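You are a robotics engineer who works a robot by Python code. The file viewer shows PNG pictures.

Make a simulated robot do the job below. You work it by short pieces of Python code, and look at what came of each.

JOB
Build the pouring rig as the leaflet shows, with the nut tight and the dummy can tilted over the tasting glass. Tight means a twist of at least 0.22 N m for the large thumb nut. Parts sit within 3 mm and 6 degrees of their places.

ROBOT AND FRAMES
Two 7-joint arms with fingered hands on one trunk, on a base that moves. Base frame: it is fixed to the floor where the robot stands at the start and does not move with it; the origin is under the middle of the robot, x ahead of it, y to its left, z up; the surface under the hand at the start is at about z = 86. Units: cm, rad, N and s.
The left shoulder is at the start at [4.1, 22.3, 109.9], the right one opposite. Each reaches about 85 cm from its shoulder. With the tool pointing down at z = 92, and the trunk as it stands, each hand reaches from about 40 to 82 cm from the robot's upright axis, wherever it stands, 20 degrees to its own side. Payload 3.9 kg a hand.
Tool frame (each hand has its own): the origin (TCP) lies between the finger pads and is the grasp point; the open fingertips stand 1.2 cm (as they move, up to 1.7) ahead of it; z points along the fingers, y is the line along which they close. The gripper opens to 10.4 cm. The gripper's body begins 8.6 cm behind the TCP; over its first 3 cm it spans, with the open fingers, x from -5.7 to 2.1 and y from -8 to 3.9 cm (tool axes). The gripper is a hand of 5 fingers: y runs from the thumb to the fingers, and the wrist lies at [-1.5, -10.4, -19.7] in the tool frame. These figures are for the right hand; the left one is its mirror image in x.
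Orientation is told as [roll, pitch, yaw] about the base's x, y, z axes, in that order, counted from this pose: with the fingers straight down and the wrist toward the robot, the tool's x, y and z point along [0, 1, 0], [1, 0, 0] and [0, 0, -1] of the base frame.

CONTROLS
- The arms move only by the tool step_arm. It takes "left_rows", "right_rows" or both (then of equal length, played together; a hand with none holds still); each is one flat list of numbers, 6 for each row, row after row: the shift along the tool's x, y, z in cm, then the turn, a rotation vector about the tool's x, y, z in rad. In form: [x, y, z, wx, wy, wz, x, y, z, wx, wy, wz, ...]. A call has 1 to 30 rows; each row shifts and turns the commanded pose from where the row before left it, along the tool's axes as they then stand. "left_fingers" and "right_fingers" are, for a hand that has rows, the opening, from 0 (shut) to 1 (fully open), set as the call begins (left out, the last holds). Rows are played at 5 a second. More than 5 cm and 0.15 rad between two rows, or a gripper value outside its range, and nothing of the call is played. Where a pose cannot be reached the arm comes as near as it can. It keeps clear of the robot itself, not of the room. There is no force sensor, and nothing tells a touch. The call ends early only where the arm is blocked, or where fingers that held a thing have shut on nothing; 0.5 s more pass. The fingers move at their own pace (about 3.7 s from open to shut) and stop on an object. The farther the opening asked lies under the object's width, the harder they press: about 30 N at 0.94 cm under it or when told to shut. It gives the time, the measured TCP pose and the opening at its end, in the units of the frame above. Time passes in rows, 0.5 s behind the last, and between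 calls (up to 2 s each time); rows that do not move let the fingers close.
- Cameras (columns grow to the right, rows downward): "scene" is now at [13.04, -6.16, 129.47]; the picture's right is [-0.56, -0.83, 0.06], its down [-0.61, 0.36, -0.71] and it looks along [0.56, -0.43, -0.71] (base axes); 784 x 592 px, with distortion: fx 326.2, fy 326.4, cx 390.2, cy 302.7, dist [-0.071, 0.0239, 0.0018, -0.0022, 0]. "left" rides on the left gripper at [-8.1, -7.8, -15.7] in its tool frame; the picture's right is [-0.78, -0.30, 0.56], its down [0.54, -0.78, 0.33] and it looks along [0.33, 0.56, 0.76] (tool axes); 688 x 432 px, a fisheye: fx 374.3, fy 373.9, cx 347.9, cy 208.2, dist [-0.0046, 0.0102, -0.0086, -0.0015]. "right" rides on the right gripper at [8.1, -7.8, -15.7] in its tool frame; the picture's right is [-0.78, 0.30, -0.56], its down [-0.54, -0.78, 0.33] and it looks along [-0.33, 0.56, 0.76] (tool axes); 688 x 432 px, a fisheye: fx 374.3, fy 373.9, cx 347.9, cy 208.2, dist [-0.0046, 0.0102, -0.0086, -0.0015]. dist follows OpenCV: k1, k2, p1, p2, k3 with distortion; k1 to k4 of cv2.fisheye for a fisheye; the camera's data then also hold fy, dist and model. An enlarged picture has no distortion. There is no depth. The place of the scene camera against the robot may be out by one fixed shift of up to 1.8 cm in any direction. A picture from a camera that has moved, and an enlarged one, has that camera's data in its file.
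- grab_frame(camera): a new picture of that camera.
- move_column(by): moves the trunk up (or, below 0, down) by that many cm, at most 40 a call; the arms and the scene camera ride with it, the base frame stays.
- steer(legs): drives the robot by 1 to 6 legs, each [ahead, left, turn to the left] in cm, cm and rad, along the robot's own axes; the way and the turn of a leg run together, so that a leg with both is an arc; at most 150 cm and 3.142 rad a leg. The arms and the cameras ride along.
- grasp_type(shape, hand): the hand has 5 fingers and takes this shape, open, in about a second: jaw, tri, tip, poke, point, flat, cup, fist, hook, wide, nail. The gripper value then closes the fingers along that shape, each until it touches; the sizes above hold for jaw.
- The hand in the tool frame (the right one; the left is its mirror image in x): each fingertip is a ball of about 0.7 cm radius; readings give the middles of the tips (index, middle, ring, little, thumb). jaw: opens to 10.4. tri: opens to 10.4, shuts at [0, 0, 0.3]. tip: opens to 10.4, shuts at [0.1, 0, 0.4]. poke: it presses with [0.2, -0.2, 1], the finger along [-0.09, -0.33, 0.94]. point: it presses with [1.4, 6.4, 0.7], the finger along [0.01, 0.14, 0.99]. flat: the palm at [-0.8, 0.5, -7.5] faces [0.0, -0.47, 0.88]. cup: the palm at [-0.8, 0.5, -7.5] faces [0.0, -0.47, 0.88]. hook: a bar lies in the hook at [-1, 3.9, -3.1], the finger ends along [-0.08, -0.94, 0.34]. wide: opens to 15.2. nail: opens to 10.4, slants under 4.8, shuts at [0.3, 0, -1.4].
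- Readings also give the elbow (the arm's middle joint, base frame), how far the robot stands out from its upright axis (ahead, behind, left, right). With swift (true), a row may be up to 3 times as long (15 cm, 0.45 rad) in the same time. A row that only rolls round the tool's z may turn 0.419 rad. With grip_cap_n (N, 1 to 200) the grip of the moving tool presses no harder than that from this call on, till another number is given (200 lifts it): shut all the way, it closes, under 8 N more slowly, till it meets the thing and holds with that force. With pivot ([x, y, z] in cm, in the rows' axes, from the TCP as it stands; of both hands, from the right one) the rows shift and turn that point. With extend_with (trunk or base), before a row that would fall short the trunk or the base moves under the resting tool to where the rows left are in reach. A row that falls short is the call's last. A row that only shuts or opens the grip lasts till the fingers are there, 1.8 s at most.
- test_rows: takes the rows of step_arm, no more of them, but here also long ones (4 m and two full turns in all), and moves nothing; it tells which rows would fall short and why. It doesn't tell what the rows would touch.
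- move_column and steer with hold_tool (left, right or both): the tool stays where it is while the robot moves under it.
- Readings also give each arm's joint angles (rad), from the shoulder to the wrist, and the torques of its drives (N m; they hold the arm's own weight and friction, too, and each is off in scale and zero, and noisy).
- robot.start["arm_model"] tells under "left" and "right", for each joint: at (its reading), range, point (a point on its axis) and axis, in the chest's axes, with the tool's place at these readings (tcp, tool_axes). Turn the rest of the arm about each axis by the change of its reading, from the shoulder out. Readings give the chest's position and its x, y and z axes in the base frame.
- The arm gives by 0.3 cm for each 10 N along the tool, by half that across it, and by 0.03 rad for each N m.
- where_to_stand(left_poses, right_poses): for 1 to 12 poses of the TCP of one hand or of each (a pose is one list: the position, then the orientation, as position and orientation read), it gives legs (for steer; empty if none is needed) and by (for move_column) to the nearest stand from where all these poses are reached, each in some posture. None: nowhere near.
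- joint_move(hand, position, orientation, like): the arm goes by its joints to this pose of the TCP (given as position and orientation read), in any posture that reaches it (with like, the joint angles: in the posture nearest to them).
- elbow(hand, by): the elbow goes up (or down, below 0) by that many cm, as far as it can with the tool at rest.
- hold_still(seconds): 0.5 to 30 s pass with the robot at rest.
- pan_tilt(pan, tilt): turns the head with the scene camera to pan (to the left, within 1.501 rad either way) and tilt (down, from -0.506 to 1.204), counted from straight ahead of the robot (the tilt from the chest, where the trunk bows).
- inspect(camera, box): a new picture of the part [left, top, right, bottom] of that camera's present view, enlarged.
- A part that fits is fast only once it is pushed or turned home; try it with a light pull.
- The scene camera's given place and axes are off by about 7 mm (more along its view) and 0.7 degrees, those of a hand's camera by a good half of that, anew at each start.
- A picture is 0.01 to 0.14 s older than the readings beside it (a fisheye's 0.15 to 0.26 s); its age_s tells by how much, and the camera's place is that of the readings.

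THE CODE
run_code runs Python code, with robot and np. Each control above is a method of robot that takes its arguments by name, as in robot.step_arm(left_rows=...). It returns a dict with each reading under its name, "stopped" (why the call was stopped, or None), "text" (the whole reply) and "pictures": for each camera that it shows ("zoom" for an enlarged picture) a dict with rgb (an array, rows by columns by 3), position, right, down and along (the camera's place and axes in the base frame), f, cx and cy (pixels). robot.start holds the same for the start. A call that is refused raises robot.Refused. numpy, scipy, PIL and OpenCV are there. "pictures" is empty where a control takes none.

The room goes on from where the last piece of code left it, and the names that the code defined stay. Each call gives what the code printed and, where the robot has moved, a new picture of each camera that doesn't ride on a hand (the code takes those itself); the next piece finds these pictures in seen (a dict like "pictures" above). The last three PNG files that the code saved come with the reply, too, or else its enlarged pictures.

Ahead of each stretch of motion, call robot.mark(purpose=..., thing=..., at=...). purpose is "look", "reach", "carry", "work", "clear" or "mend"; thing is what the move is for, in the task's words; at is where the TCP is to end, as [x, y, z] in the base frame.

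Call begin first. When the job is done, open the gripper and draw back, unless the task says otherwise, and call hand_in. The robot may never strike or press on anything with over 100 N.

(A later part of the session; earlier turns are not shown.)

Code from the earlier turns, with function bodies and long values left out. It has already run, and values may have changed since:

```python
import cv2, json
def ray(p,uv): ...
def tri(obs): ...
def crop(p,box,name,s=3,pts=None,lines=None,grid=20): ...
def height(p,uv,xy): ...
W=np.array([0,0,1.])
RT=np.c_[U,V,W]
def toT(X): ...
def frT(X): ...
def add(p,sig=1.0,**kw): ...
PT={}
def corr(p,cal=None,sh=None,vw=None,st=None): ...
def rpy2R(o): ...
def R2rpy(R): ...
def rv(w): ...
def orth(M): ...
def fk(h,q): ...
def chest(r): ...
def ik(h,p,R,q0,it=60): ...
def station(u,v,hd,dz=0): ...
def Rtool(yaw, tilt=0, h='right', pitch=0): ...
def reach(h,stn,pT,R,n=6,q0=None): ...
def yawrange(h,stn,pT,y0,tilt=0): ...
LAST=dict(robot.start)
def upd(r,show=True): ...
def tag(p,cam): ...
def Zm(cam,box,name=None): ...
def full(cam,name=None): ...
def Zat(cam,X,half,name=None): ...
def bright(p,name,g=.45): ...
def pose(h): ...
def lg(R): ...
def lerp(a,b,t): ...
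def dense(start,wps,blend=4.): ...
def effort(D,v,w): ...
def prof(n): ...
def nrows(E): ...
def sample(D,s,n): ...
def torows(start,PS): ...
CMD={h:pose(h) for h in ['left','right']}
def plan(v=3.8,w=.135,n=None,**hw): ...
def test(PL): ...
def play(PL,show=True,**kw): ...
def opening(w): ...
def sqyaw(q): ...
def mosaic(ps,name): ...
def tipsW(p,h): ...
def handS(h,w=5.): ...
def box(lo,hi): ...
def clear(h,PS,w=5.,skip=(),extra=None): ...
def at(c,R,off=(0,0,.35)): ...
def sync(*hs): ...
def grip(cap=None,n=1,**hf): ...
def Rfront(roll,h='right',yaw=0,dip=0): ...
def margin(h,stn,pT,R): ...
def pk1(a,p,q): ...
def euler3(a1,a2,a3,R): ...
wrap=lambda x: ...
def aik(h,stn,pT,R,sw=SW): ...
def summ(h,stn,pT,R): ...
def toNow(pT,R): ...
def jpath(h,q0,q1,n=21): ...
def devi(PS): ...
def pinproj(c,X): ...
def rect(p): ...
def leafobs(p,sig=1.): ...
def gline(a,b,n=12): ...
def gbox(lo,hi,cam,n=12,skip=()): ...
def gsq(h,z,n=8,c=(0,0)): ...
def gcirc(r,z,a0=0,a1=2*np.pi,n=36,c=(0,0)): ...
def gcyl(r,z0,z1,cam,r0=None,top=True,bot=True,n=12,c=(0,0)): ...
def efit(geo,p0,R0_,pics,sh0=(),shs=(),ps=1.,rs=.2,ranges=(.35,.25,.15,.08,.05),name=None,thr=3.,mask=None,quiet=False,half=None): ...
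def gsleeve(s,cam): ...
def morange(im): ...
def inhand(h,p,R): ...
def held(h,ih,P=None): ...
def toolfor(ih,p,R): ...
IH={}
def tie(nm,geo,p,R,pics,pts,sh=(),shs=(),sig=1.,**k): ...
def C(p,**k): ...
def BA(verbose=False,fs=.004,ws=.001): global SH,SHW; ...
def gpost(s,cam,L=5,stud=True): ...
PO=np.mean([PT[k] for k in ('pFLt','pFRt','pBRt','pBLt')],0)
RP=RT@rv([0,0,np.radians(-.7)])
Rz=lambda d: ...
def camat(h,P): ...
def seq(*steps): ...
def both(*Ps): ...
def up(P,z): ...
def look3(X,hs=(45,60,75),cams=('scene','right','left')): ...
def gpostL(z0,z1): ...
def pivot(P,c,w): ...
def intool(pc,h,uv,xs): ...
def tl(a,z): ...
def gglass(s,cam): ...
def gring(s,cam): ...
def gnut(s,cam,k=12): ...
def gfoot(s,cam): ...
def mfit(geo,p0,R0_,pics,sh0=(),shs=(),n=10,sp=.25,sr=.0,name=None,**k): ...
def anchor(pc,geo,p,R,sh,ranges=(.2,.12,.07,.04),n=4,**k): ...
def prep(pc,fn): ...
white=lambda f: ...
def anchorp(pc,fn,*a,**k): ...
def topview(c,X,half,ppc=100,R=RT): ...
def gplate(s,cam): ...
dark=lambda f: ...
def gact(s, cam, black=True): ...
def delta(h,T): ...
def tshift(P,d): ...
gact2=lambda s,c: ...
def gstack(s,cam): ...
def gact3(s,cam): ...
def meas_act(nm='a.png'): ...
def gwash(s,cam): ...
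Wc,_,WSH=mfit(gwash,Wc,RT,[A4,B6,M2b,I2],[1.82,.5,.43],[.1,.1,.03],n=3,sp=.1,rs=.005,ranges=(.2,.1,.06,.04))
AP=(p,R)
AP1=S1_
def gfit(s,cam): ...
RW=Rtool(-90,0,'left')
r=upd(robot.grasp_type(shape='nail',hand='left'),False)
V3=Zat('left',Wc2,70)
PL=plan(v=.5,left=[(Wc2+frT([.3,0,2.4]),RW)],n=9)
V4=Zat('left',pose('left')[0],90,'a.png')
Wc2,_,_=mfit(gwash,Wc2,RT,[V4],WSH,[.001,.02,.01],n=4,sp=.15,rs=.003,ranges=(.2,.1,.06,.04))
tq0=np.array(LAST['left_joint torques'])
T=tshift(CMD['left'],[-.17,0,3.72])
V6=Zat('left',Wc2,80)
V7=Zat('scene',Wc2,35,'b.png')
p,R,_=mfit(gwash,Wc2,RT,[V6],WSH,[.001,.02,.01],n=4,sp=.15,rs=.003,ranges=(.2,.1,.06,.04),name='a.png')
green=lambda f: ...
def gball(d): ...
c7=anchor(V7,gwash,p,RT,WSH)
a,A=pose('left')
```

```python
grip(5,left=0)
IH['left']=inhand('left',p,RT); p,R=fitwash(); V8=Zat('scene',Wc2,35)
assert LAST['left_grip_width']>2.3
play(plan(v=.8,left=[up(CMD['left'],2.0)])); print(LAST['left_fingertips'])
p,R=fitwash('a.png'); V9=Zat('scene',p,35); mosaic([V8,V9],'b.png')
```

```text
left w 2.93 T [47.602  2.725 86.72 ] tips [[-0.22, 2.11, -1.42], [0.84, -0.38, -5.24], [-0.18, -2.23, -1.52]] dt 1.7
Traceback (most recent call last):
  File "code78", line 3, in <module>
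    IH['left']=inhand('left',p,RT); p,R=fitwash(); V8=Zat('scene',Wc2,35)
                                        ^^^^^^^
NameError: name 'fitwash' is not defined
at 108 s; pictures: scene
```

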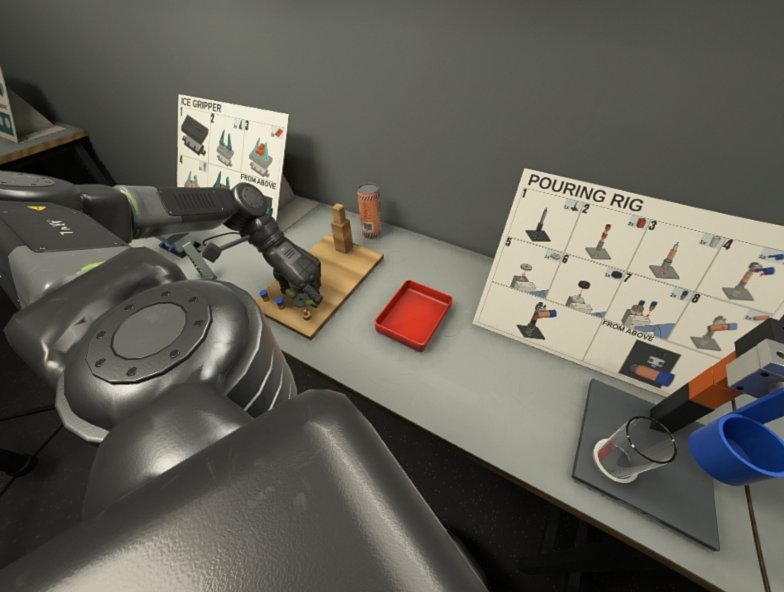

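```python
def fitwash(nm=None):
    pc=Zat('left',held('left',IH['left'])[0],75); p,R,s=mfit(gwash,*held('left',IH['left']),[pc],WSH,[.001,.02,.01],n=6,sp=.12,sr=.02,rs=.08,ranges=(.2,.1,.06,.04),name=nm); IH['left']=inhand('left',p,R); print(IH['left'][0]); return p,R
def Rlevel(R,yaw):
    z=R[:,2]; Q=rv(np.cross(z,W)); return Rz(yaw)@Q@R
p,R=fitwash('c.png'); V8=Zat('scene',Wc2,35)
play(plan(v=.8,left=[up(CMD['left'],2.0)])); print(LAST['left_fingertips'])
p,R=fitwash('a.png'); V9=Zat('scene',p,35); mosaic([V8,V9],'b.png')
```

```text
fit T [47.481  2.737 87.837] axis z [-0.003 -0.004  1.   ] yaw 1.69 shape [1.793 0.598 0.443] sd [0.014 0.016 0.028 0.005 0.005 0.08 ] inl [(54, 76)]
[-0.121 -0.007 -1.117]
left T [47.713  2.775 88.41 ] err [ 0.099  0.033 -0.155] [-0.001  0.    -0.   ] w 2.8 q [1.56, 1.99, -1.977, 1.543, 2.285, -1.239, -1.854] chest z 121.53
[[-0.22, 2.11, -1.42], [0.96, -0.37, -5.67], [2.51, -0.59, -6.41], [3.74, -0.49, -6.92], [-0.28, -2.35, -1.4]]
fit T [47.447  2.688 89.254] axis z [-0.13   0.069  0.989] yaw 1.26 shape [1.793 0.605 0.439] sd [0.013 0.015 0.028 0.008 0.007 0.08 ] inl [(58, 76)]
[-0.266  0.088 -0.844]
at 109 s; pictures: scene, c.png, a.png, b.png
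```

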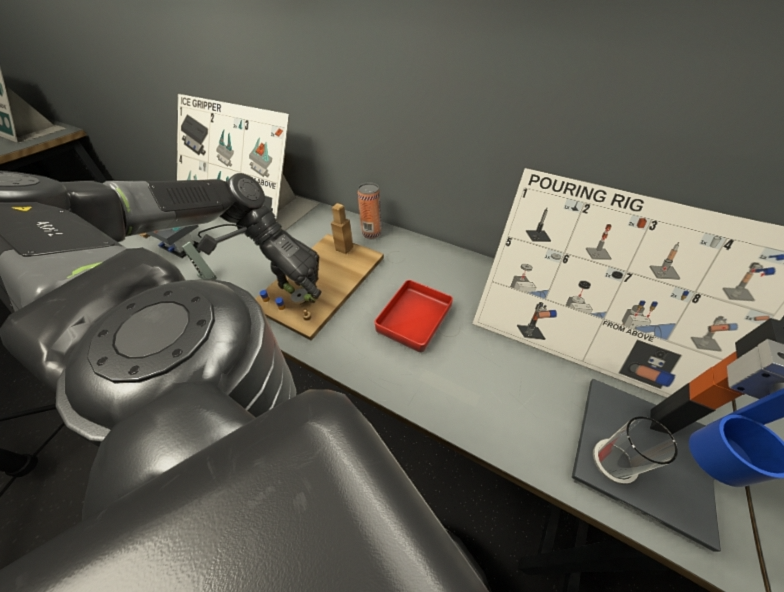

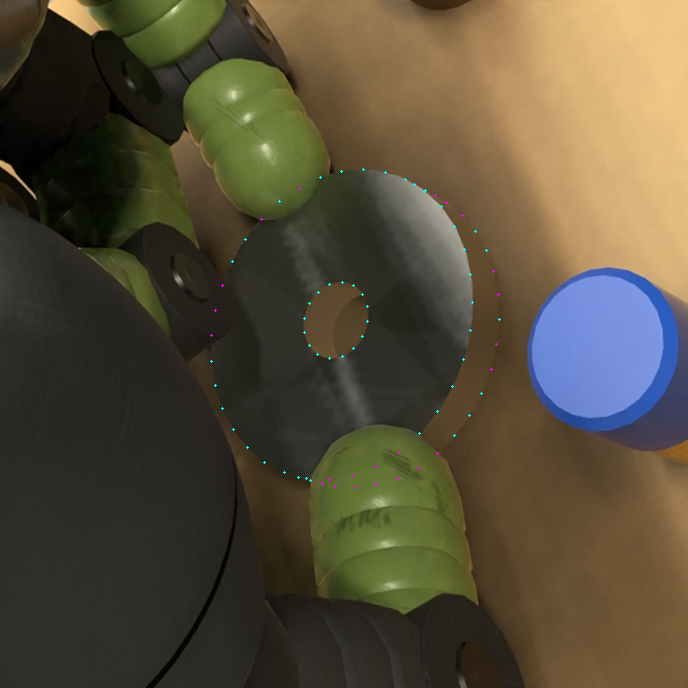

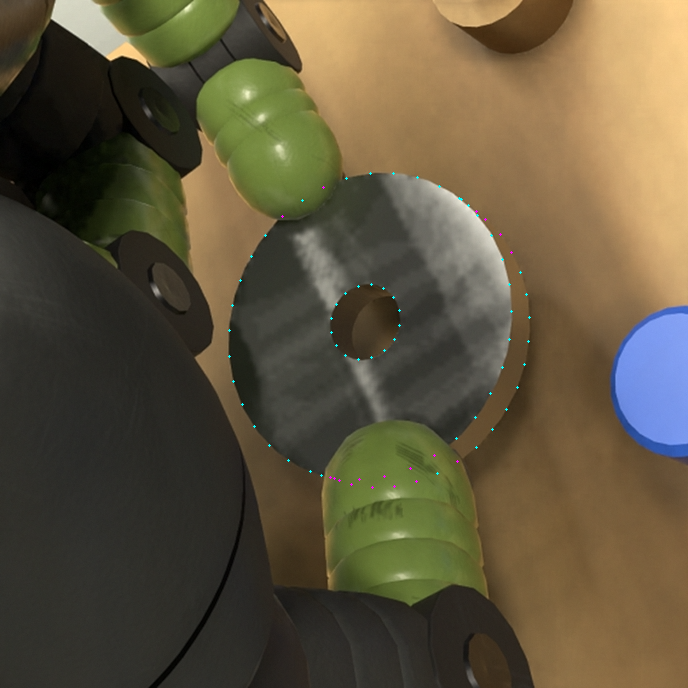

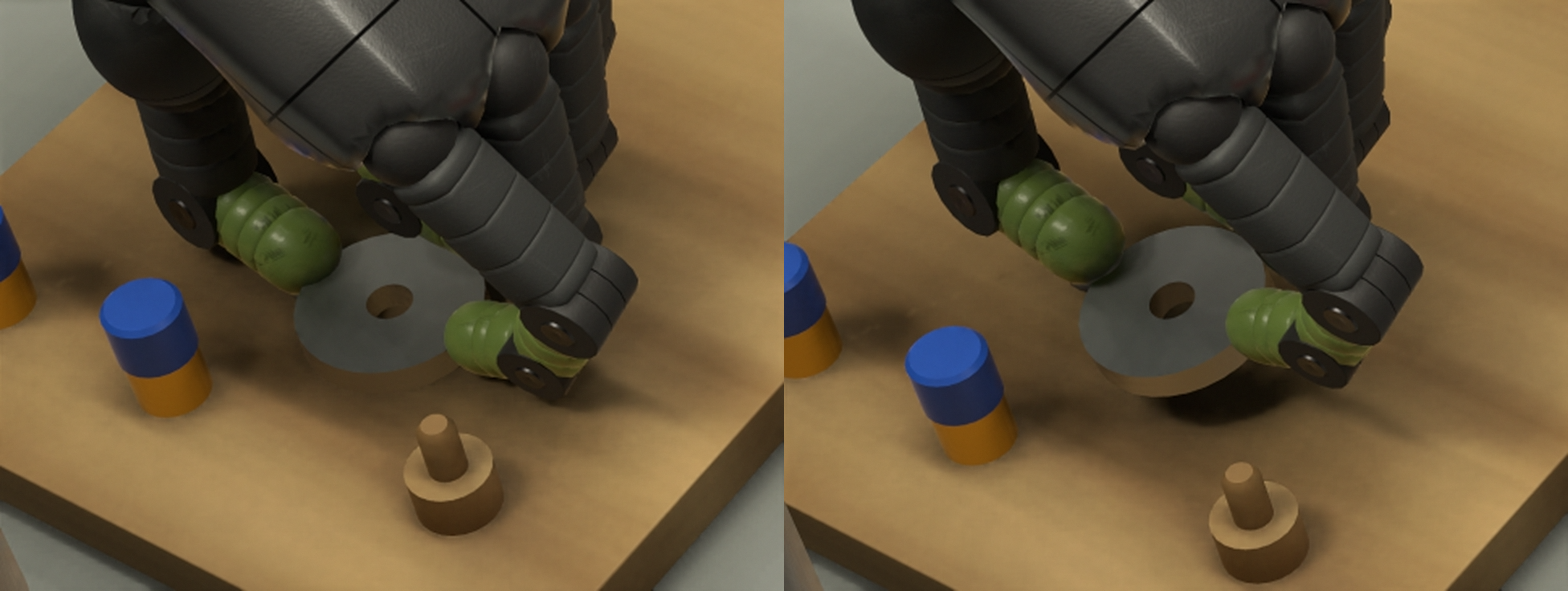

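```python
robot.mark(purpose='carry',thing='washer',at=(PO+[0,0,.5]).tolist())
Vc=Zat('scene',PT['can']-[0,0,6],50,'b.png')
r=upd(robot.pan_tilt(pan=-0.15,tilt=0.7),False)
p,R=fitwash('a.png'); print(LAST['left_fingertips'],LAST['left_grip_width'])
```

```text
fit T [47.457  2.672 89.229] axis z [-0.132  0.07   0.989] yaw 1.26 shape [1.793 0.605 0.44 ] sd [0.013 0.015 0.028 0.012 0.009 0.079] inl [(58, 76)]
[-0.258  0.094 -0.819]
[[-0.22, 2.11, -1.42], [0.96, -0.37, -5.67], [2.51, -0.59, -6.41], [3.74, -0.49, -6.92], [-0.28, -2.35, -1.4]] 2.8
at 111 s; pictures: scene, b.png, a.png
```

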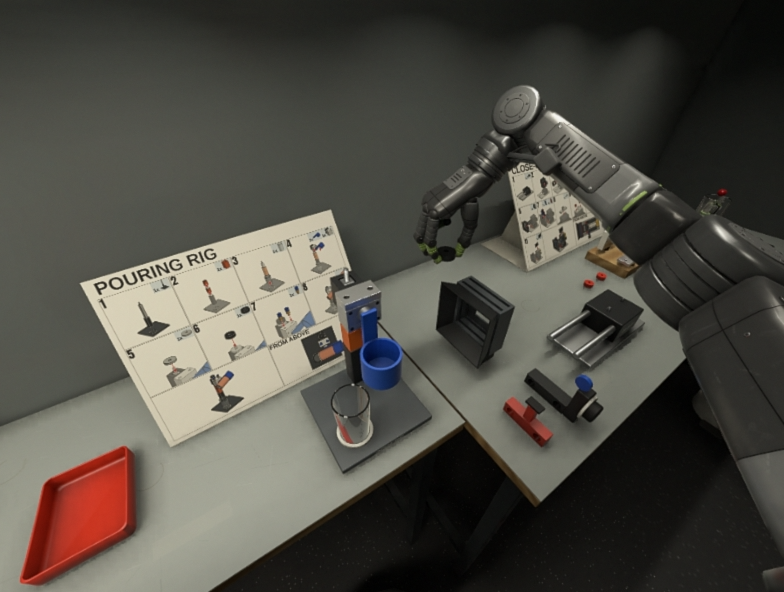

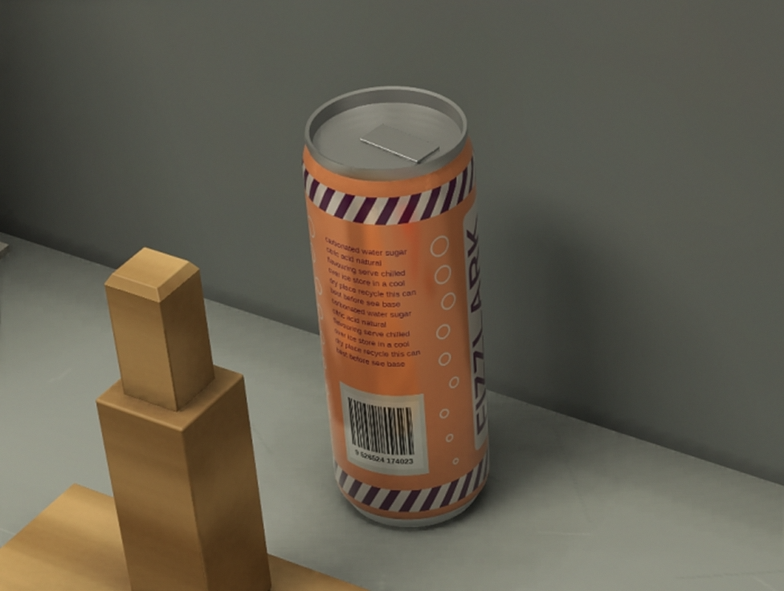

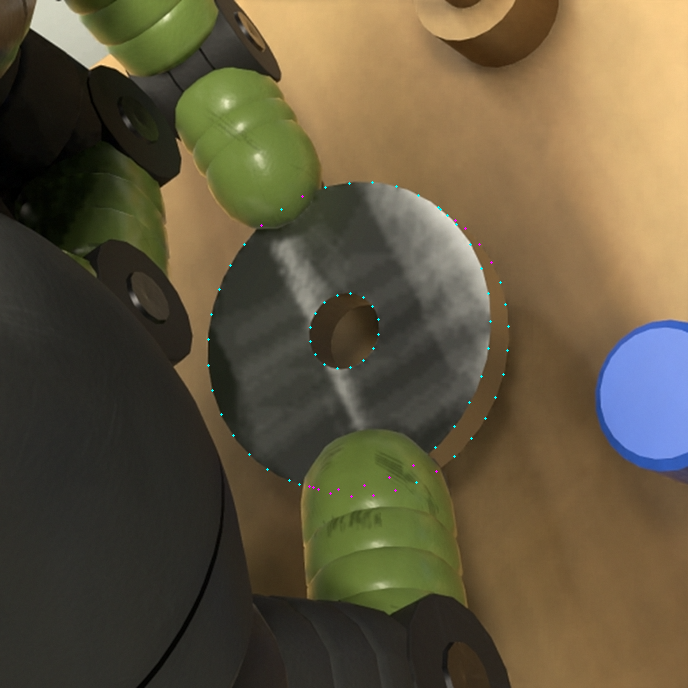

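```python
HW=toolfor(IH['left'],PO+[0,0,2.22+.6+1.0],Rlevel(R,0))
_prof=prof
def prof(n):
    k=np.arange(n); return np.minimum(1,np.minimum((k+1)/RAMP[0],(n-k)/RAMP[1]))
RAMP=[4.,4.]
PL=plan(v=3.3,left=[up(CMD['left'],4)+(3,),(frT([54,-18,96]),RW,8),(frT([54,-38,102]),RW,8),(frT([54.5,-54,114.5]),HW[1],6),up(HW,.9)+(1.,),HW])
RAMP=[2.2,2.6]
clear('left',PL['left'][2:],3.6); r=test(PL); assert 'every row is in reach' in r['text'] and len(PL['left'])<=30
play(PL)
p,R=fitwash('a.png')
U1=look3(PO+[0,0,2],(40,60,75)); mosaic(U1[:2],'b.png')
```

```text
left clear {'post': (1.91, 24, [0.9, 2.5, 0.4]), 'stud': (0.48, 22, [0.9, 2.5, 0.4]), 'board': (4.34, 0, [-0.9, 2.5, 0.4]), 'head': (1.38, 24, [0.9, 2.5, 0.4]), 'f2': (3.46, 0, [-0.0, -2.5, 0.2])}
27 every row is in reach
left fingertips at the last pose, as now bent (base frame): [[35.5, -78.5, 114.9], [37.7, -76.9, 119.2], [39.4, -77.1, 119.7], [40.6, -77.4, 120.0], [36.7, -74.3, 115.2]]
left T [ 54.303 -64.767 113.59 ] err [-0.113  0.031 -0.058] [-0.001 -0.008 -0.004] w 2.8 q [1.822, 0.353, -1.55, 1.295, 1.97, -1.176, -0.164] chest z 121.26
fit T [ 54.08  -65.041 114.36 ] axis z [-0.045 -0.024  0.999] yaw 0.73 shape [1.793 0.607 0.44 ] sd [0.009 0.012 0.027 0.007 0.006 0.08 ] inl [(59, 76)]
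[-0.317  0.223 -0.754]
at 118 s; pictures: scene, a.png, b.png
```

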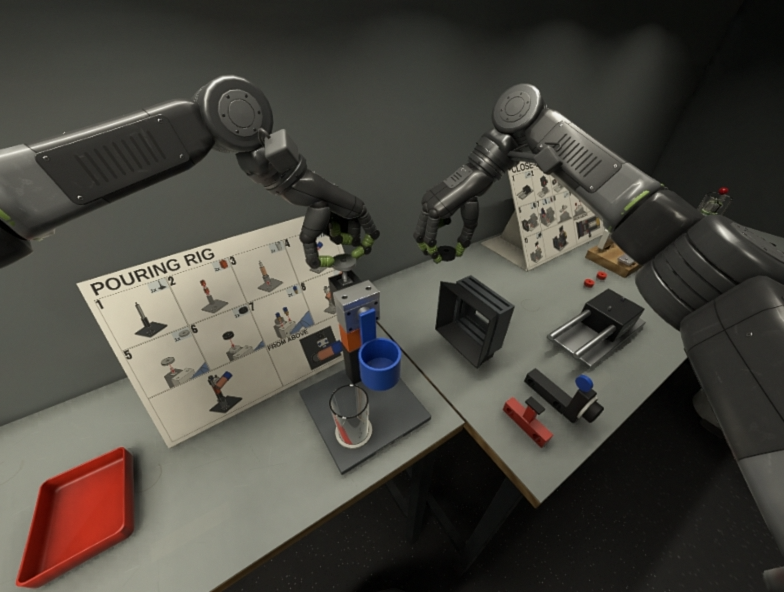

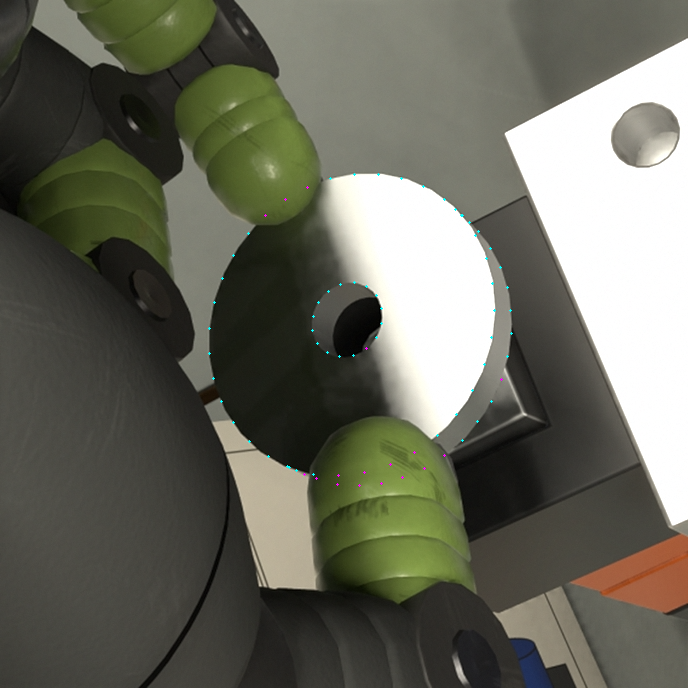

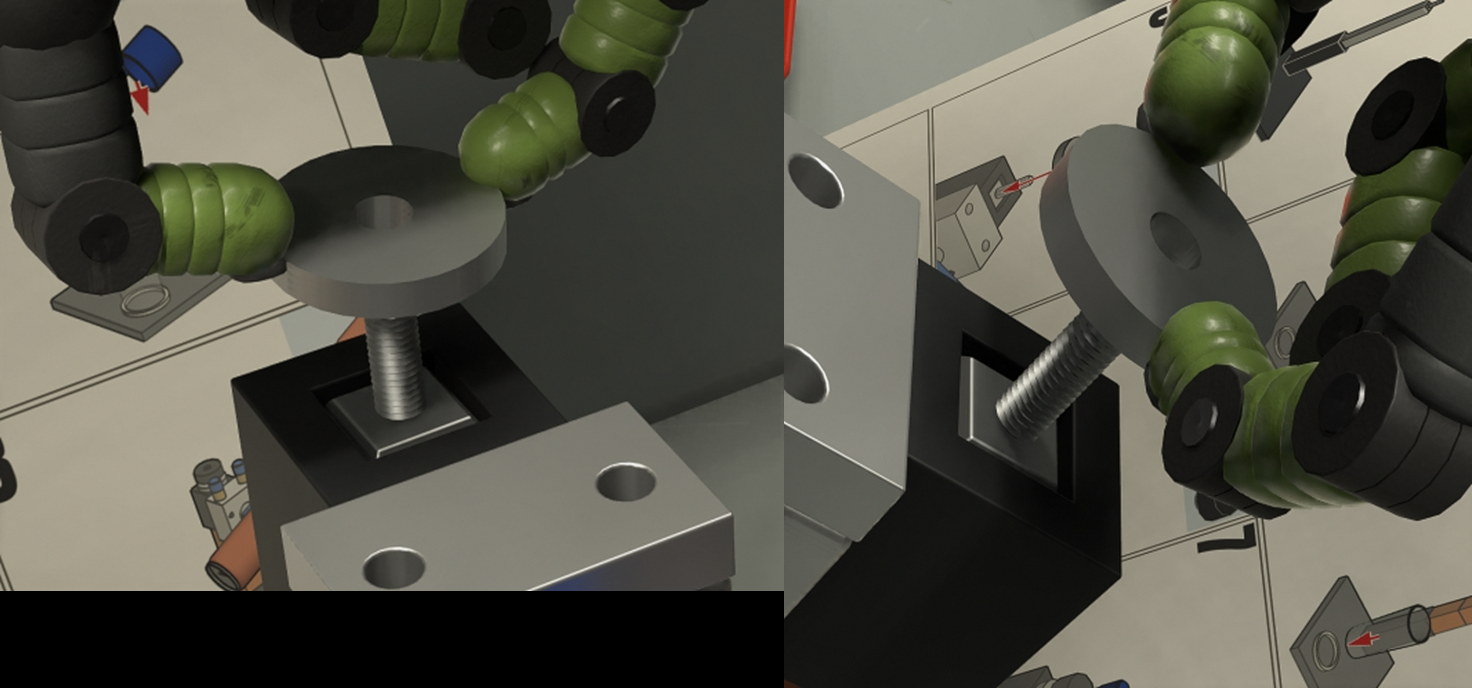

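```python
def gstud(s,cam,z1=2.05,top=True): return gsq(.79,0,8)+gcyl(.385,.1,z1,cam,top=False,bot=False,n=12)+(gcirc(.293,2.22,n=16) if top else [])
ca=[anchor(pc,gstud,PO,RP,[],ranges=(.12,.07,.04,.03),n=12) for pc in AP1]
def gtop(s,cam): 
    P=[(-5.24,2.89,0),(-1.95,2.89,0),(-1.95,-2.89,0),(-5.24,-2.89,0)]
    return [gline(P[i-1],P[i],10) for i in range(4)]+gcirc(.435,0,n=20,c=(-3.743,1.91))+gcirc(.435,0,n=20,c=(-3.743,-1.91))
p_,R_,_=mfit(gtop,PO+[0,0,.25],AP[1],ca,n=6,sp=.08,rs=.02,ranges=(.15,.08,.04,.03),name='b.png'); AP=(p_,R_)
def ghead(s,cam):
    Rr=RP.T@AP[1]; t=RP.T@(AP[0]-PO); return gstud(s,cam,1.1,False)+[np.c_[t+g[:,:3]@Rr.T,g[:,3:]@Rr.T] for g in gtop(s,cam)]
def anch(pcs,g=None): return [anchor(pc,g or ghead,PO,RP,[],ranges=(.15,.08,.04,.03),n=8) for pc in pcs]
cs3=anch(U1)
p,R,s=mfit(gwash,*held('left',IH['left']),cs3[:2],WSH,[.02,.02,.01],n=6,sp=.1,rs=.08,ranges=(.2,.1,.06,.03),name='a.png'); print('bottom off',toT(p-.6*R[:,2]-PO))
p3,R3,s=mfit(gwash,p,R,cs3,WSH,[.02,.02,.01],n=3,sp=.05,rs=.08,ranges=(.2,.1,.06,.03)); print('bottom off',toT(p3-.6*R3[:,2]-PO))
```

```text
fit T [ 54.142 -64.77  110.713] axis z [-0.  0.  1.] yaw -0.70 shape [] sd [0.044 0.019 0.034 0.002 0.002 0.002] inl [(59, 72)]
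fit T [ 54.08  -64.902 110.756] axis z [-0.001  0.     1.   ] yaw -0.71 shape [] sd [0.024 0.039 0.028 0.002 0.002 0.002] inl [(68, 72)]
fit T [ 54.188 -64.937 110.968] axis z [-0.003  0.002  1.   ] yaw -2.40 shape [] sd [0.004 0.008 0.011 0.001 0.003 0.002] inl [(71, 80), (79, 80)]
fit T [ 54.286 -64.837 110.594] axis z [ 0.    -0.001  1.   ] yaw -0.59 shape [] sd [0.031 0.015 0.026 0.001 0.001 0.001] inl [(107, 136)]
fit T [ 54.349 -64.738 110.68 ] axis z [-0.    -0.002  1.   ] yaw -0.69 shape [] sd [0.021 0.036 0.027 0.001 0.002 0.002] inl [(46, 136)]
fit T [ 54.225 -65.029 110.634] axis z [ 0. -0.  1.] yaw -0.55 shape [] sd [0.005 0.011 0.026 0.002 0.002 0.001] inl [(52, 136)]
fit T [ 54.188 -65.009 114.302] axis z [-0.048 -0.026  0.999] yaw 0.74 shape [1.79  0.617 0.436] sd [0.007 0.004 0.004 0.005 0.004 0.08 ] inl [(55, 76), (14, 76)]
bottom off [-0.051 -0.044  3.037]
fit T [ 54.145 -64.989 114.332] axis z [-0.045 -0.028  0.999] yaw 0.72 shape [1.794 0.614 0.44 ] sd [0.003 0.002 0.004 0.005 0.003 0.08 ] inl [(55, 76), (11, 76), (60, 76)]
bottom off [-0.095 -0.023  3.067]
at 118 s; pictures: b.png, a.png
```

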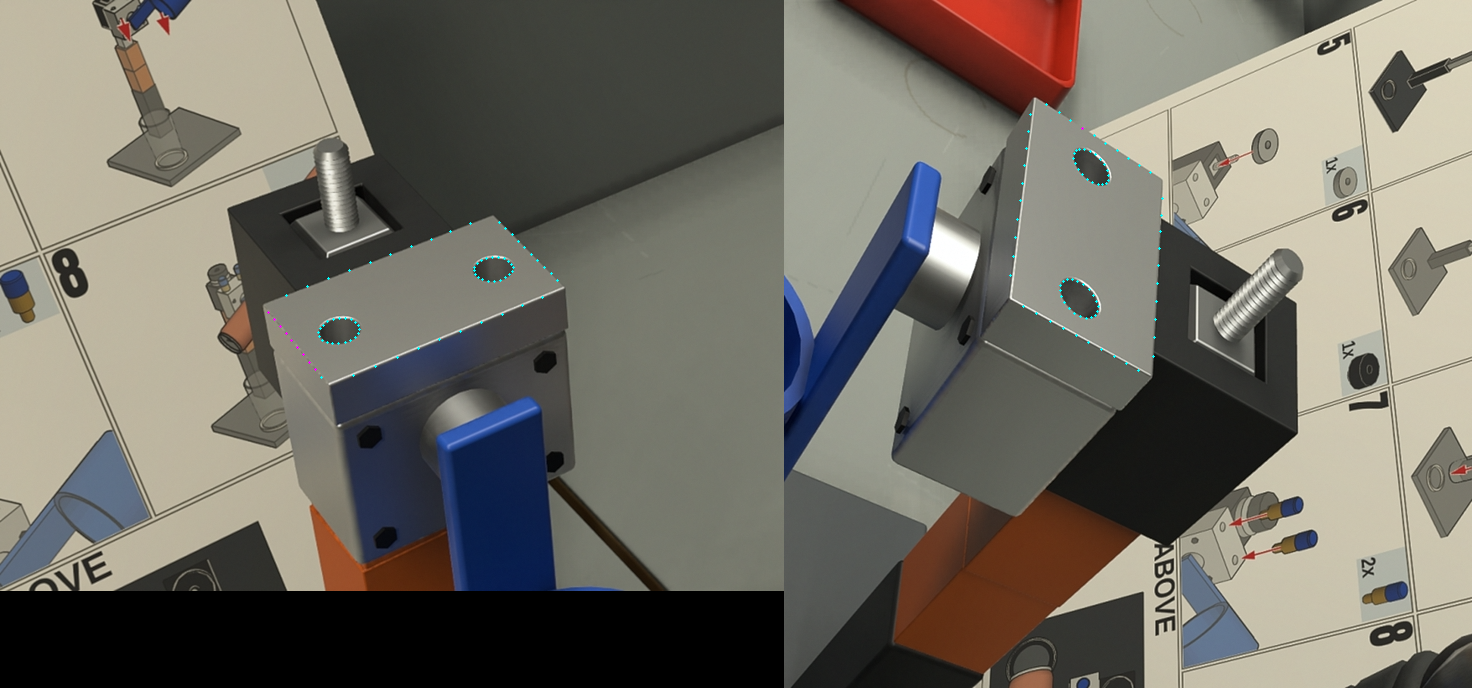

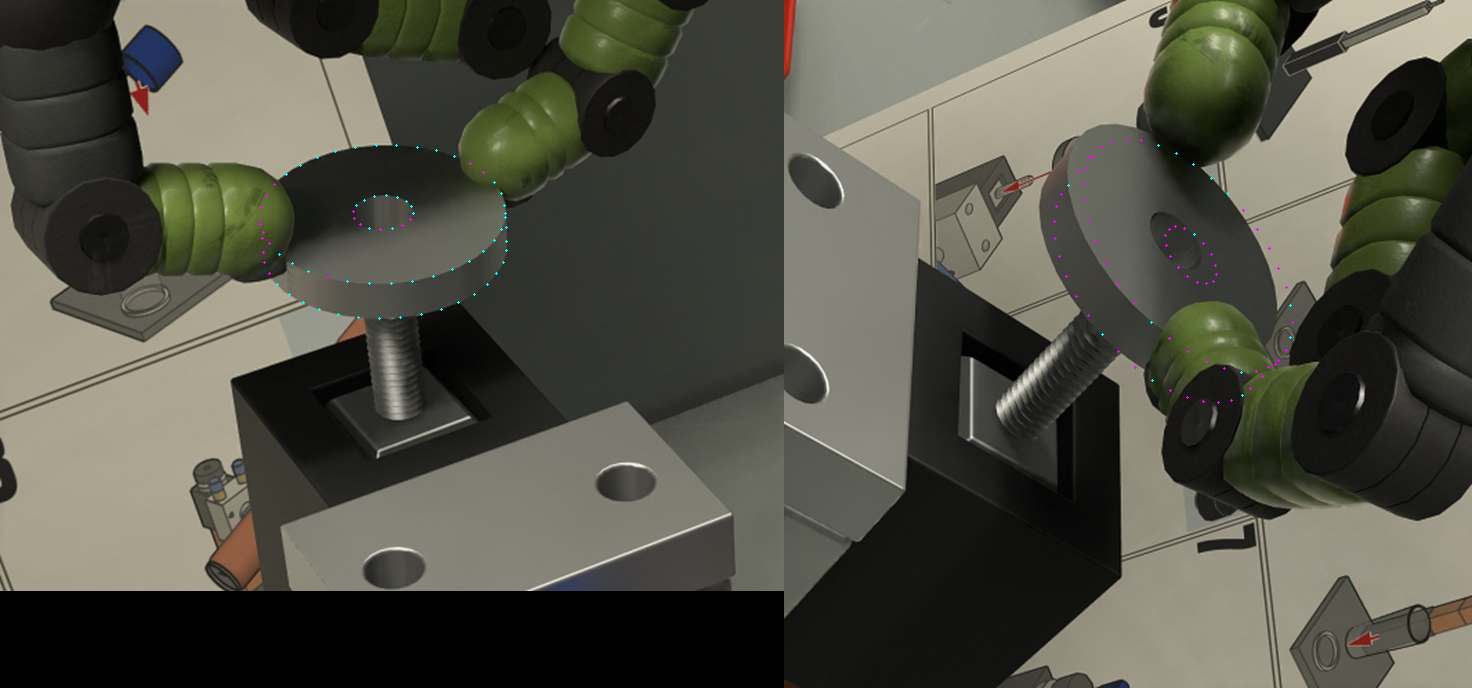

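```python
def shift2d(geo,p,R,c,sh=(),rg=.5):
    cam=R.T@(c['position']-p); G=np.vstack(geo(np.array(sh),cam)); X=p+G[:,:3]@R.T; u=pinproj(c,X); t=pinproj(c,X+.01*G[:,3:]@R.T)-u; t/=np.linalg.norm(t,axis=1)[:,None]; n=np.c_[-t[:,1],t[:,0]]
    im=cv2.GaussianBlur(np.sqrt(c['rgb'].astype(np.float32))*16,(0,0),2.0); L=int(rg*c['f']/np.linalg.norm(cam)); H,Wd=im.shape[:2]
    gx=np.pad(cv2.Sobel(im,cv2.CV_32F,1,0)/8,((L,L),(L,L),(0,0))); gy=np.pad(cv2.Sobel(im,cv2.CV_32F,0,1)/8,((L,L),(L,L),(0,0))); S=np.zeros((2*L+1,2*L+1))
    for (x,y),a,b in zip(np.round(u).astype(int),n,t):
        if 0<=x<Wd and 0<=y<H:
            A=gx[y:y+2*L+1,x:x+2*L+1];B=gy[y:y+2*L+1,x:x+2*L+1]; S+=np.sqrt(np.clip(np.linalg.norm(A*a[0]+B*a[1],axis=2)-2*np.linalg.norm(A*b[0]+B*b[1],axis=2),0,10))
    j,i=np.unravel_index(S.argmax(),S.shape); return pinproj(c,p)+[i-L,j-L]
def CC(p): return p if p.get('done') else C(p)
def sfit(geo,p,R,pics,sh=(),shs=(),rg=.5,**k):
    cs_=[CC(c) for c in pics]; ob=[(c,shift2d(geo,p,R,c,sh,rg)) for c in cs_]
    A=np.eye(3)*.01;b=p*.01
    for c,uv in ob: d=ray(c,uv)[0];M=np.eye(3)-np.outer(d,d);A=A+M;b=b+M@c['position']
    k.setdefault('ranges',(.1,.06,.04,.03));k.setdefault('n',3);k.setdefault('sp',.04)
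    return mfit(geo,np.linalg.solve(A,b),R,pics,sh,shs,**k)
def anchor(pc,geo,p,R,sh=(),**k):
    c=C(pc); d=p-c['position']; d/=np.linalg.norm(d); k.pop('n',0);k.pop('ranges',0)
    a,A,s=sfit(geo,p,R,[pc],sh,[.0005]*len(sh),ps=.05,rs=.002,**k); e=a-p; c['position']=c['position']-e; c['done']=True; return c
cs3=anch(U1)
p,R,s=sfit(gwash,*held('left',IH['left']),cs3[:2],WSH,[.02,.02,.01],rs=.08,name='a.png'); print('bottom off',toT(p-.6*R[:,2]-PO))
p3,R3,s=sfit(gwash,p,R,cs3,WSH,[.02,.02,.01],rs=.08); print('bottom off',toT(p3-.6*R3[:,2]-PO))
```

```text
fit T [ 54.28  -64.834 110.599] axis z [ 0.    -0.001  1.   ] yaw -0.59 shape [] sd [0.028 0.013 0.023 0.001 0.001 0.001] inl [(107, 136)]
fit T [ 54.113 -64.788 110.719] axis z [-0.001  0.001  1.   ] yaw -0.69 shape [] sd [0.013 0.025 0.019 0.001 0.001 0.001] inl [(94, 136)]
fit T [ 54.225 -65.026 110.644] axis z [ 0. -0.  1.] yaw -0.57 shape [] sd [0.005 0.01  0.025 0.002 0.002 0.001] inl [(52, 136)]
fit T [ 54.105 -64.978 114.347] axis z [-0.042 -0.028  0.999] yaw 0.73 shape [1.791 0.608 0.44 ] sd [0.004 0.003 0.003 0.004 0.003 0.08 ] inl [(53, 76), (59, 76)]
bottom off [-0.137 -0.013  3.081]
fit T [ 54.136 -64.984 114.34 ] axis z [-0.044 -0.027  0.999] yaw 0.73 shape [1.796 0.609 0.441] sd [0.003 0.002 0.003 0.004 0.003 0.08 ] inl [(56, 76), (35, 76), (59, 76)]
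bottom off [-0.105 -0.019  3.074]
at 118 s; pictures: a.png
```

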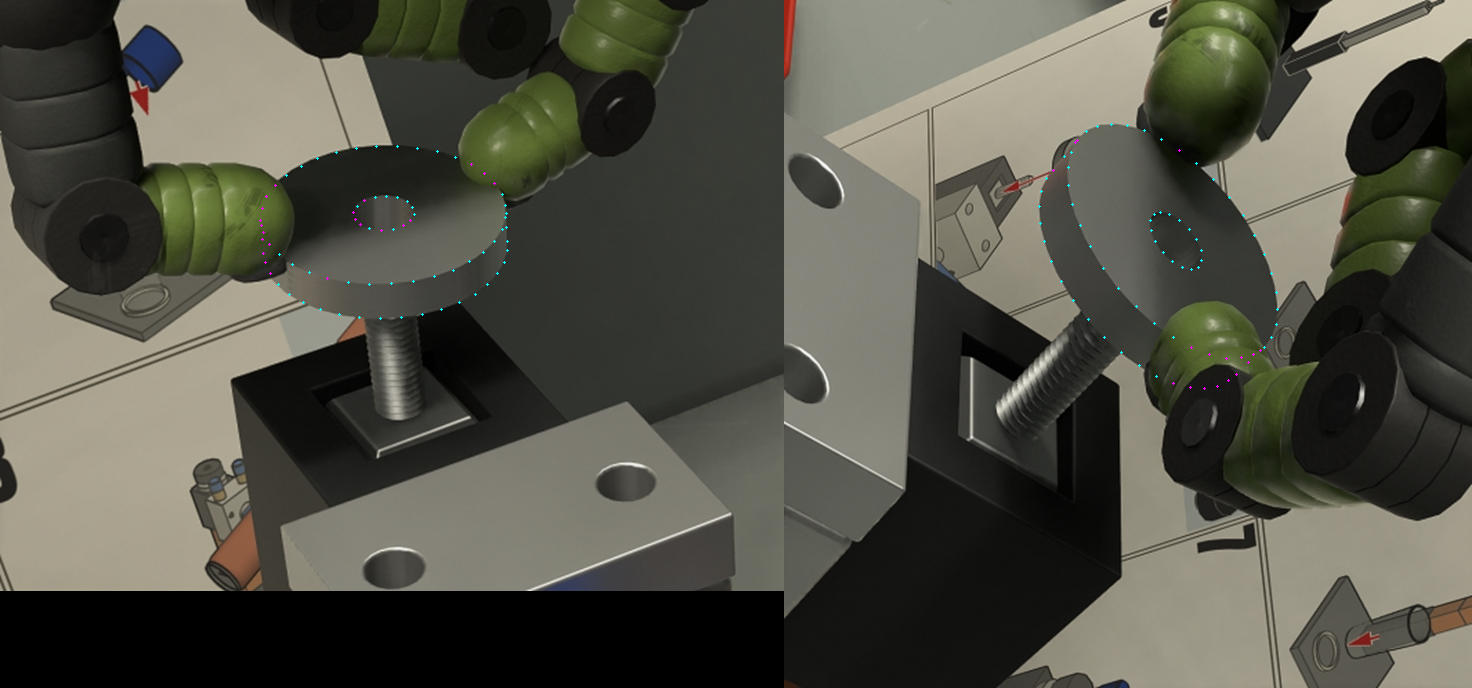

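```python
IH['left']=inhand('left',(p+p3)/2,R)
T=delta('left',toolfor(IH['left'],PO+[0,0,2.22+.6+.3],Rlevel(R,0)))
play(plan(v=.5,w=.04,left=[T]))
def meas_w(nm='a.png'):
    U=look3(PO+[0,0,2],(40,60)); cs3=anch(U)
    p,R,s=sfit(gwash,*held('left',IH['left']),cs3,WSH,[.02,.02,.01],rs=.08,name=nm); off=toT(p-.6*R[:,2]-PO); print('bottom off',off); return p,R,off
p,R,off=meas_w()
```

```text
left T [ 54.169 -64.688 113.   ] err [-0.362  0.099 -0.079] [ 0.001  0.002 -0.004] w 2.75 q [1.785, 0.37, -1.529, 1.286, 2.0, -1.169, -0.187] chest z 121.26
fit T [ 54.276 -64.822 110.606] axis z [ 0.001 -0.001  1.   ] yaw -0.58 shape [] sd [0.028 0.013 0.023 0.001 0.001 0.001] inl [(104, 136)]
fit T [ 54.115 -64.781 110.717] axis z [-0.001  0.     1.   ] yaw -0.66 shape [] sd [0.013 0.026 0.019 0.001 0.001 0.001] inl [(89, 136)]
fit T [ 54.074 -64.757 113.89 ] axis z [ 0.004 -0.003  1.   ] yaw 0.75 shape [1.79  0.613 0.439] sd [0.006 0.003 0.004 0.003 0.003 0.08 ] inl [(61, 76), (20, 76)]
bottom off [-0.196  0.194  2.624]
at 119 s; pictures: scene, a.png
```

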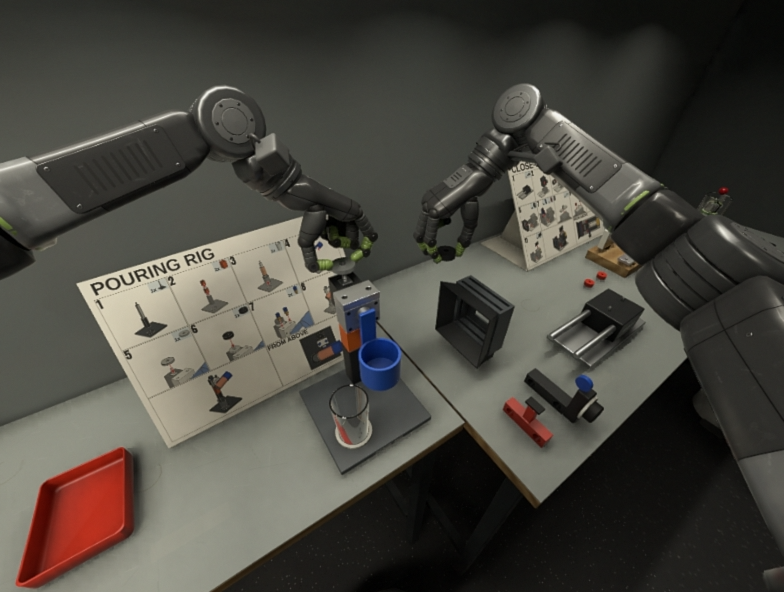

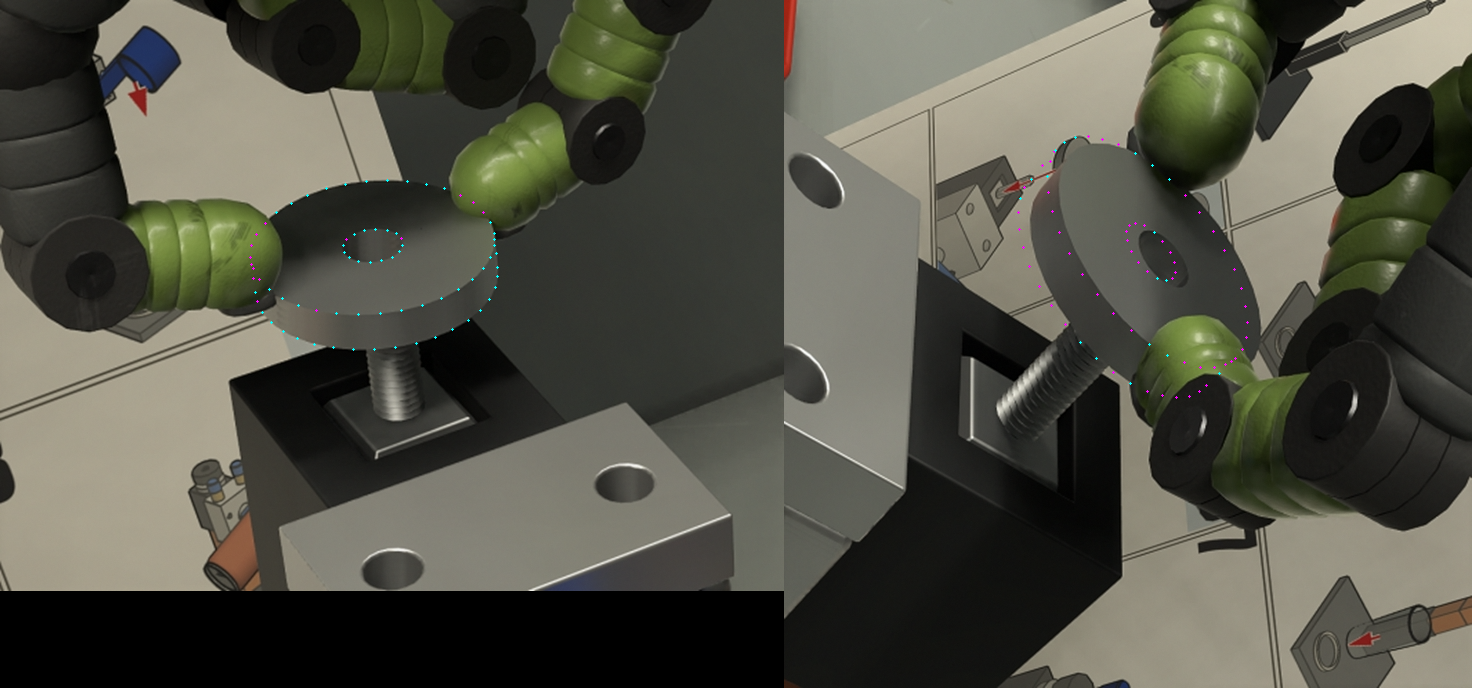

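```python
U2=look3(PO+[0,0,2],(40,60)); cs3=anch(U2)
X,e=tri([(cs3[0],(374,246)),(cs3[1],(1163-784,258.5))]); print(toT(X-PO),e,[shift2d(gwash,p,R,c,WSH) for c in cs3])
p,R,s=efit(gwash,X,R,cs3,WSH,[.02,.02,.01],rs=.08,ranges=(.06,.04,.03),thr=1.5,name='a.png'); off=toT(p-.6*R[:,2]-PO); print(off)
```

```text
fit T [ 54.276 -64.822 110.605] axis z [ 0.001 -0.002  1.   ] yaw -0.57 shape [] sd [0.028 0.013 0.024 0.001 0.001 0.001] inl [(103, 136)]
fit T [ 54.129 -64.748 110.694] axis z [-0.001 -0.     1.   ] yaw -0.64 shape [] sd [0.013 0.026 0.019 0.001 0.001 0.001] inl [(92, 136)]
[-0.054  0.141  3.203] [0.084 0.084] [array([372.563, 245.089]), array([378.995, 258.602])]
fit T [ 54.174 -64.84  113.883] axis z [-0.043 -0.019  0.999] yaw 0.26 shape [1.774 0.631 0.436] sd [0.007 0.006 0.005 0.004 0.006 0.08 ] inl [(30, 76), (14, 76)]
[-0.067  0.12   2.618]
at 119 s; pictures: a.png
```

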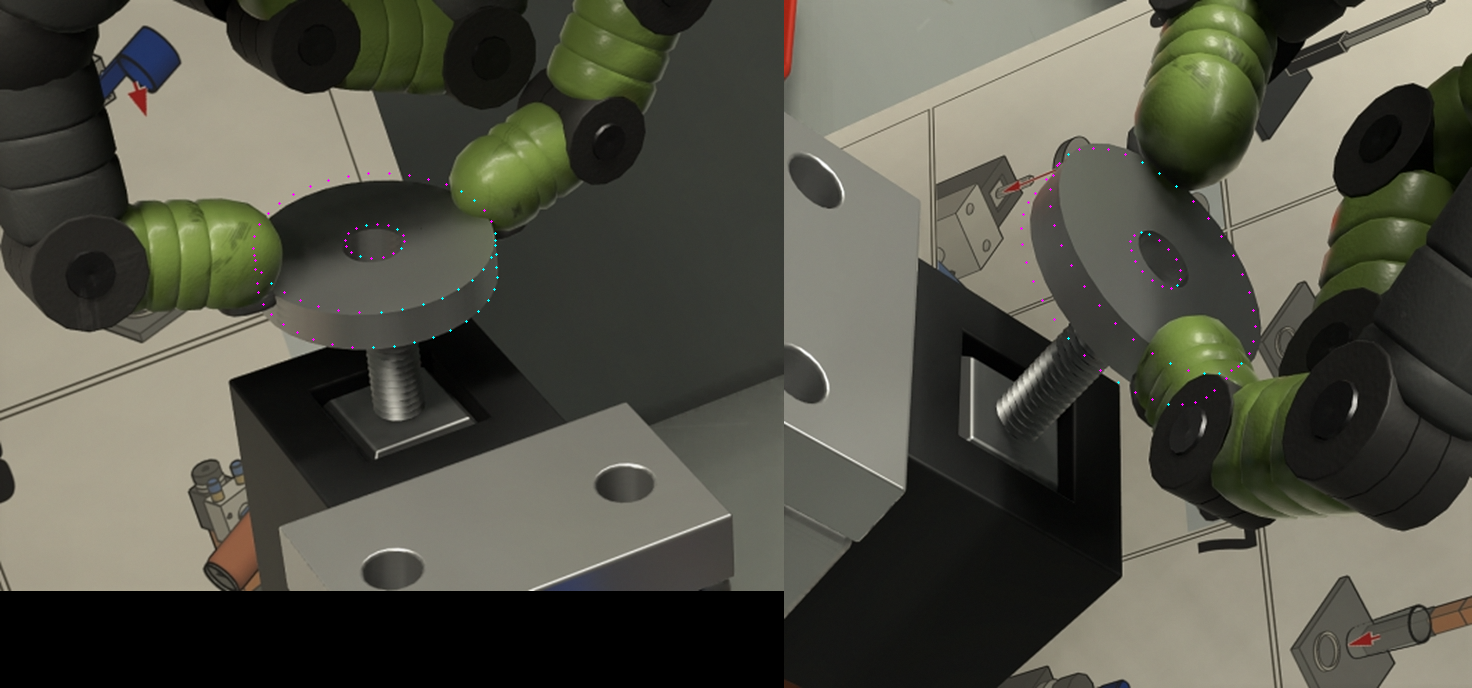

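```python
def settle(s=.5):
    r=upd(robot.hold_still(seconds=s),False); print('t',r['t'],[(h,toT(pose(h)[0]),toT(pose(h)[0]-CMD[h][0])) for h in ('left','right')]); return r
settle(); p,R,off=meas_w()
```

```text
t 119.3 [('left', array([ 54.184, -64.705, 113.04 ]), array([-0.347,  0.082, -0.039])), ('right', array([ 51.617, -82.332, 110.95 ]), array([ 0.117,  0.168, -0.05 ]))]
fit T [ 54.269 -64.825 110.611] axis z [ 0.001 -0.001  1.   ] yaw -0.56 shape [] sd [0.028 0.013 0.024 0.001 0.001 0.001] inl [(102, 136)]
fit T [ 54.11  -64.836 110.75 ] axis z [-0.003  0.001  1.   ] yaw -0.67 shape [] sd [0.012 0.023 0.017 0.001 0.001 0.001] inl [(93, 136)]
fit T [ 54.176 -64.831 113.834] axis z [ 0.005 -0.007  1.   ] yaw 0.84 shape [1.79  0.606 0.435] sd [0.005 0.004 0.004 0.003 0.003 0.08 ] inl [(34, 76), (52, 76)]
bottom off [-0.094  0.122  2.567]
at 119 s; pictures: scene, a.png
```

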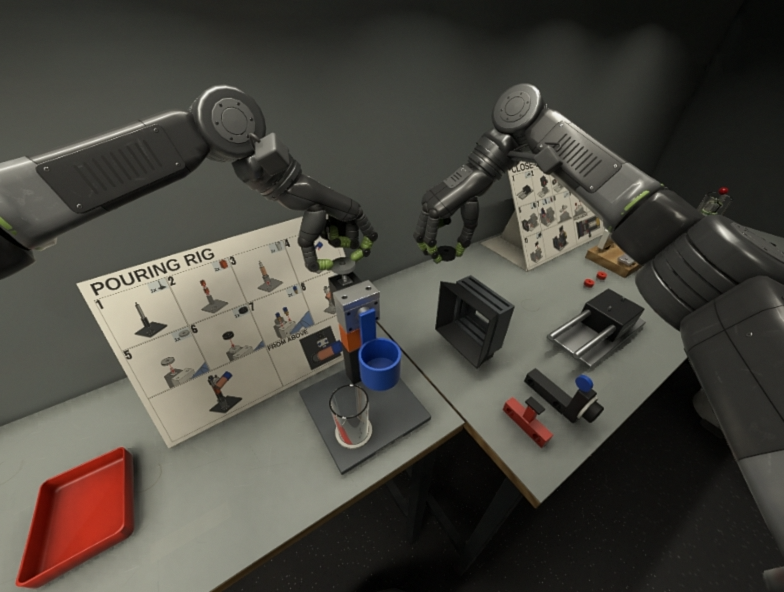

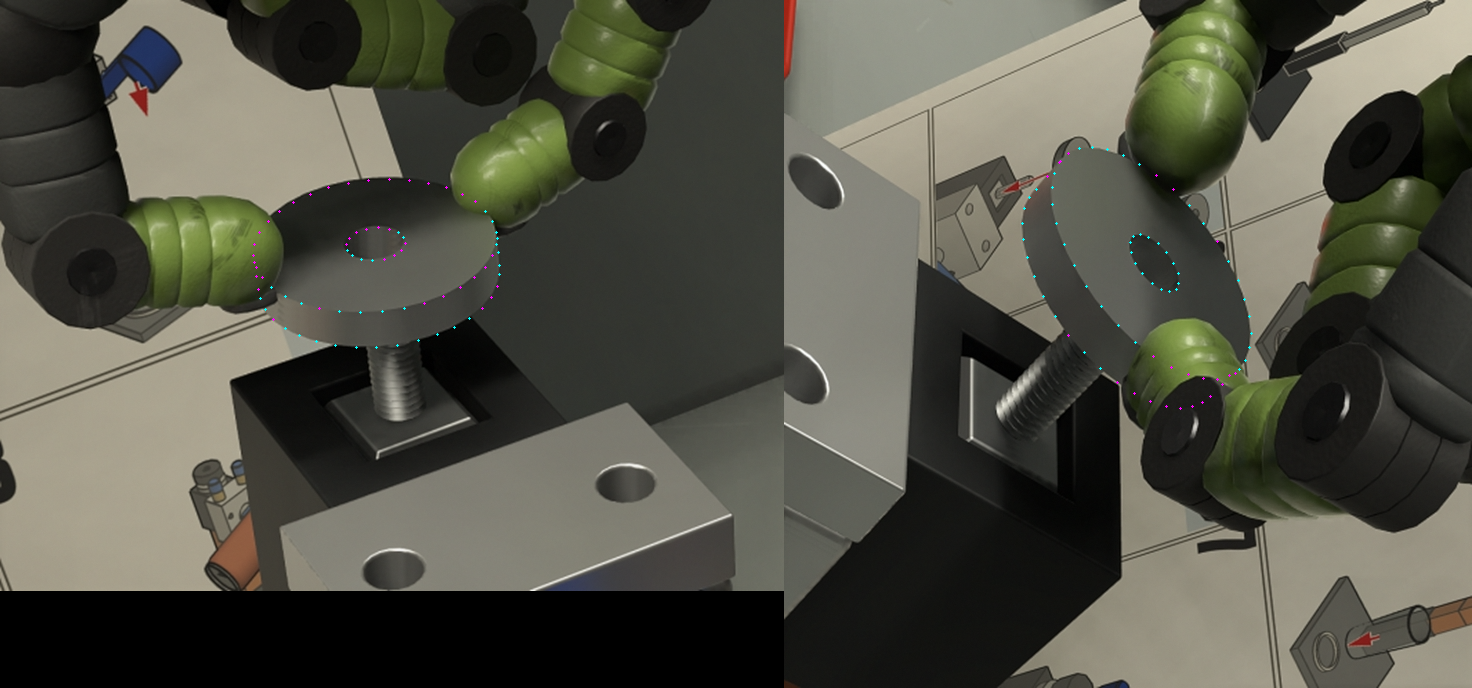

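```python
def nudge(h,d,n=1,**k):
    P=(CMD[h][0]+frT(d),CMD[h][1]); PS=[lerp(CMD[h],P,(i+1)/n) for i in range(n)]; return play({h:PS+[P]*2},**k)
IH['left']=inhand('left',p,R)
nudge('left',[.1,-.12,-.1]); p,R,off=meas_w()
```

```text
left T [ 54.379 -64.819 112.92 ] err [-0.252  0.088 -0.059] [ 0.001  0.002 -0.002] w 2.75 q [1.785, 0.365, -1.527, 1.276, 2.0, -1.169, -0.192] chest z 121.26
fit T [ 54.267 -64.828 110.614] axis z [ 0.    -0.001  1.   ] yaw -0.56 shape [] sd [0.028 0.013 0.024 0.001 0.001 0.001] inl [(96, 136)]
fit T [ 54.106 -64.842 110.75 ] axis z [-0.003  0.001  1.   ] yaw -0.68 shape [] sd [0.013 0.023 0.017 0.001 0.001 0.001] inl [(92, 136)]
fit T [ 54.259 -64.943 113.803] axis z [ 0.005 -0.009  1.   ] yaw 0.80 shape [1.783 0.603 0.436] sd [0.005 0.004 0.004 0.003 0.003 0.08 ] inl [(21, 76), (59, 76)]
bottom off [-0.011  0.011  2.536]
at 120 s; pictures: scene, a.png
```

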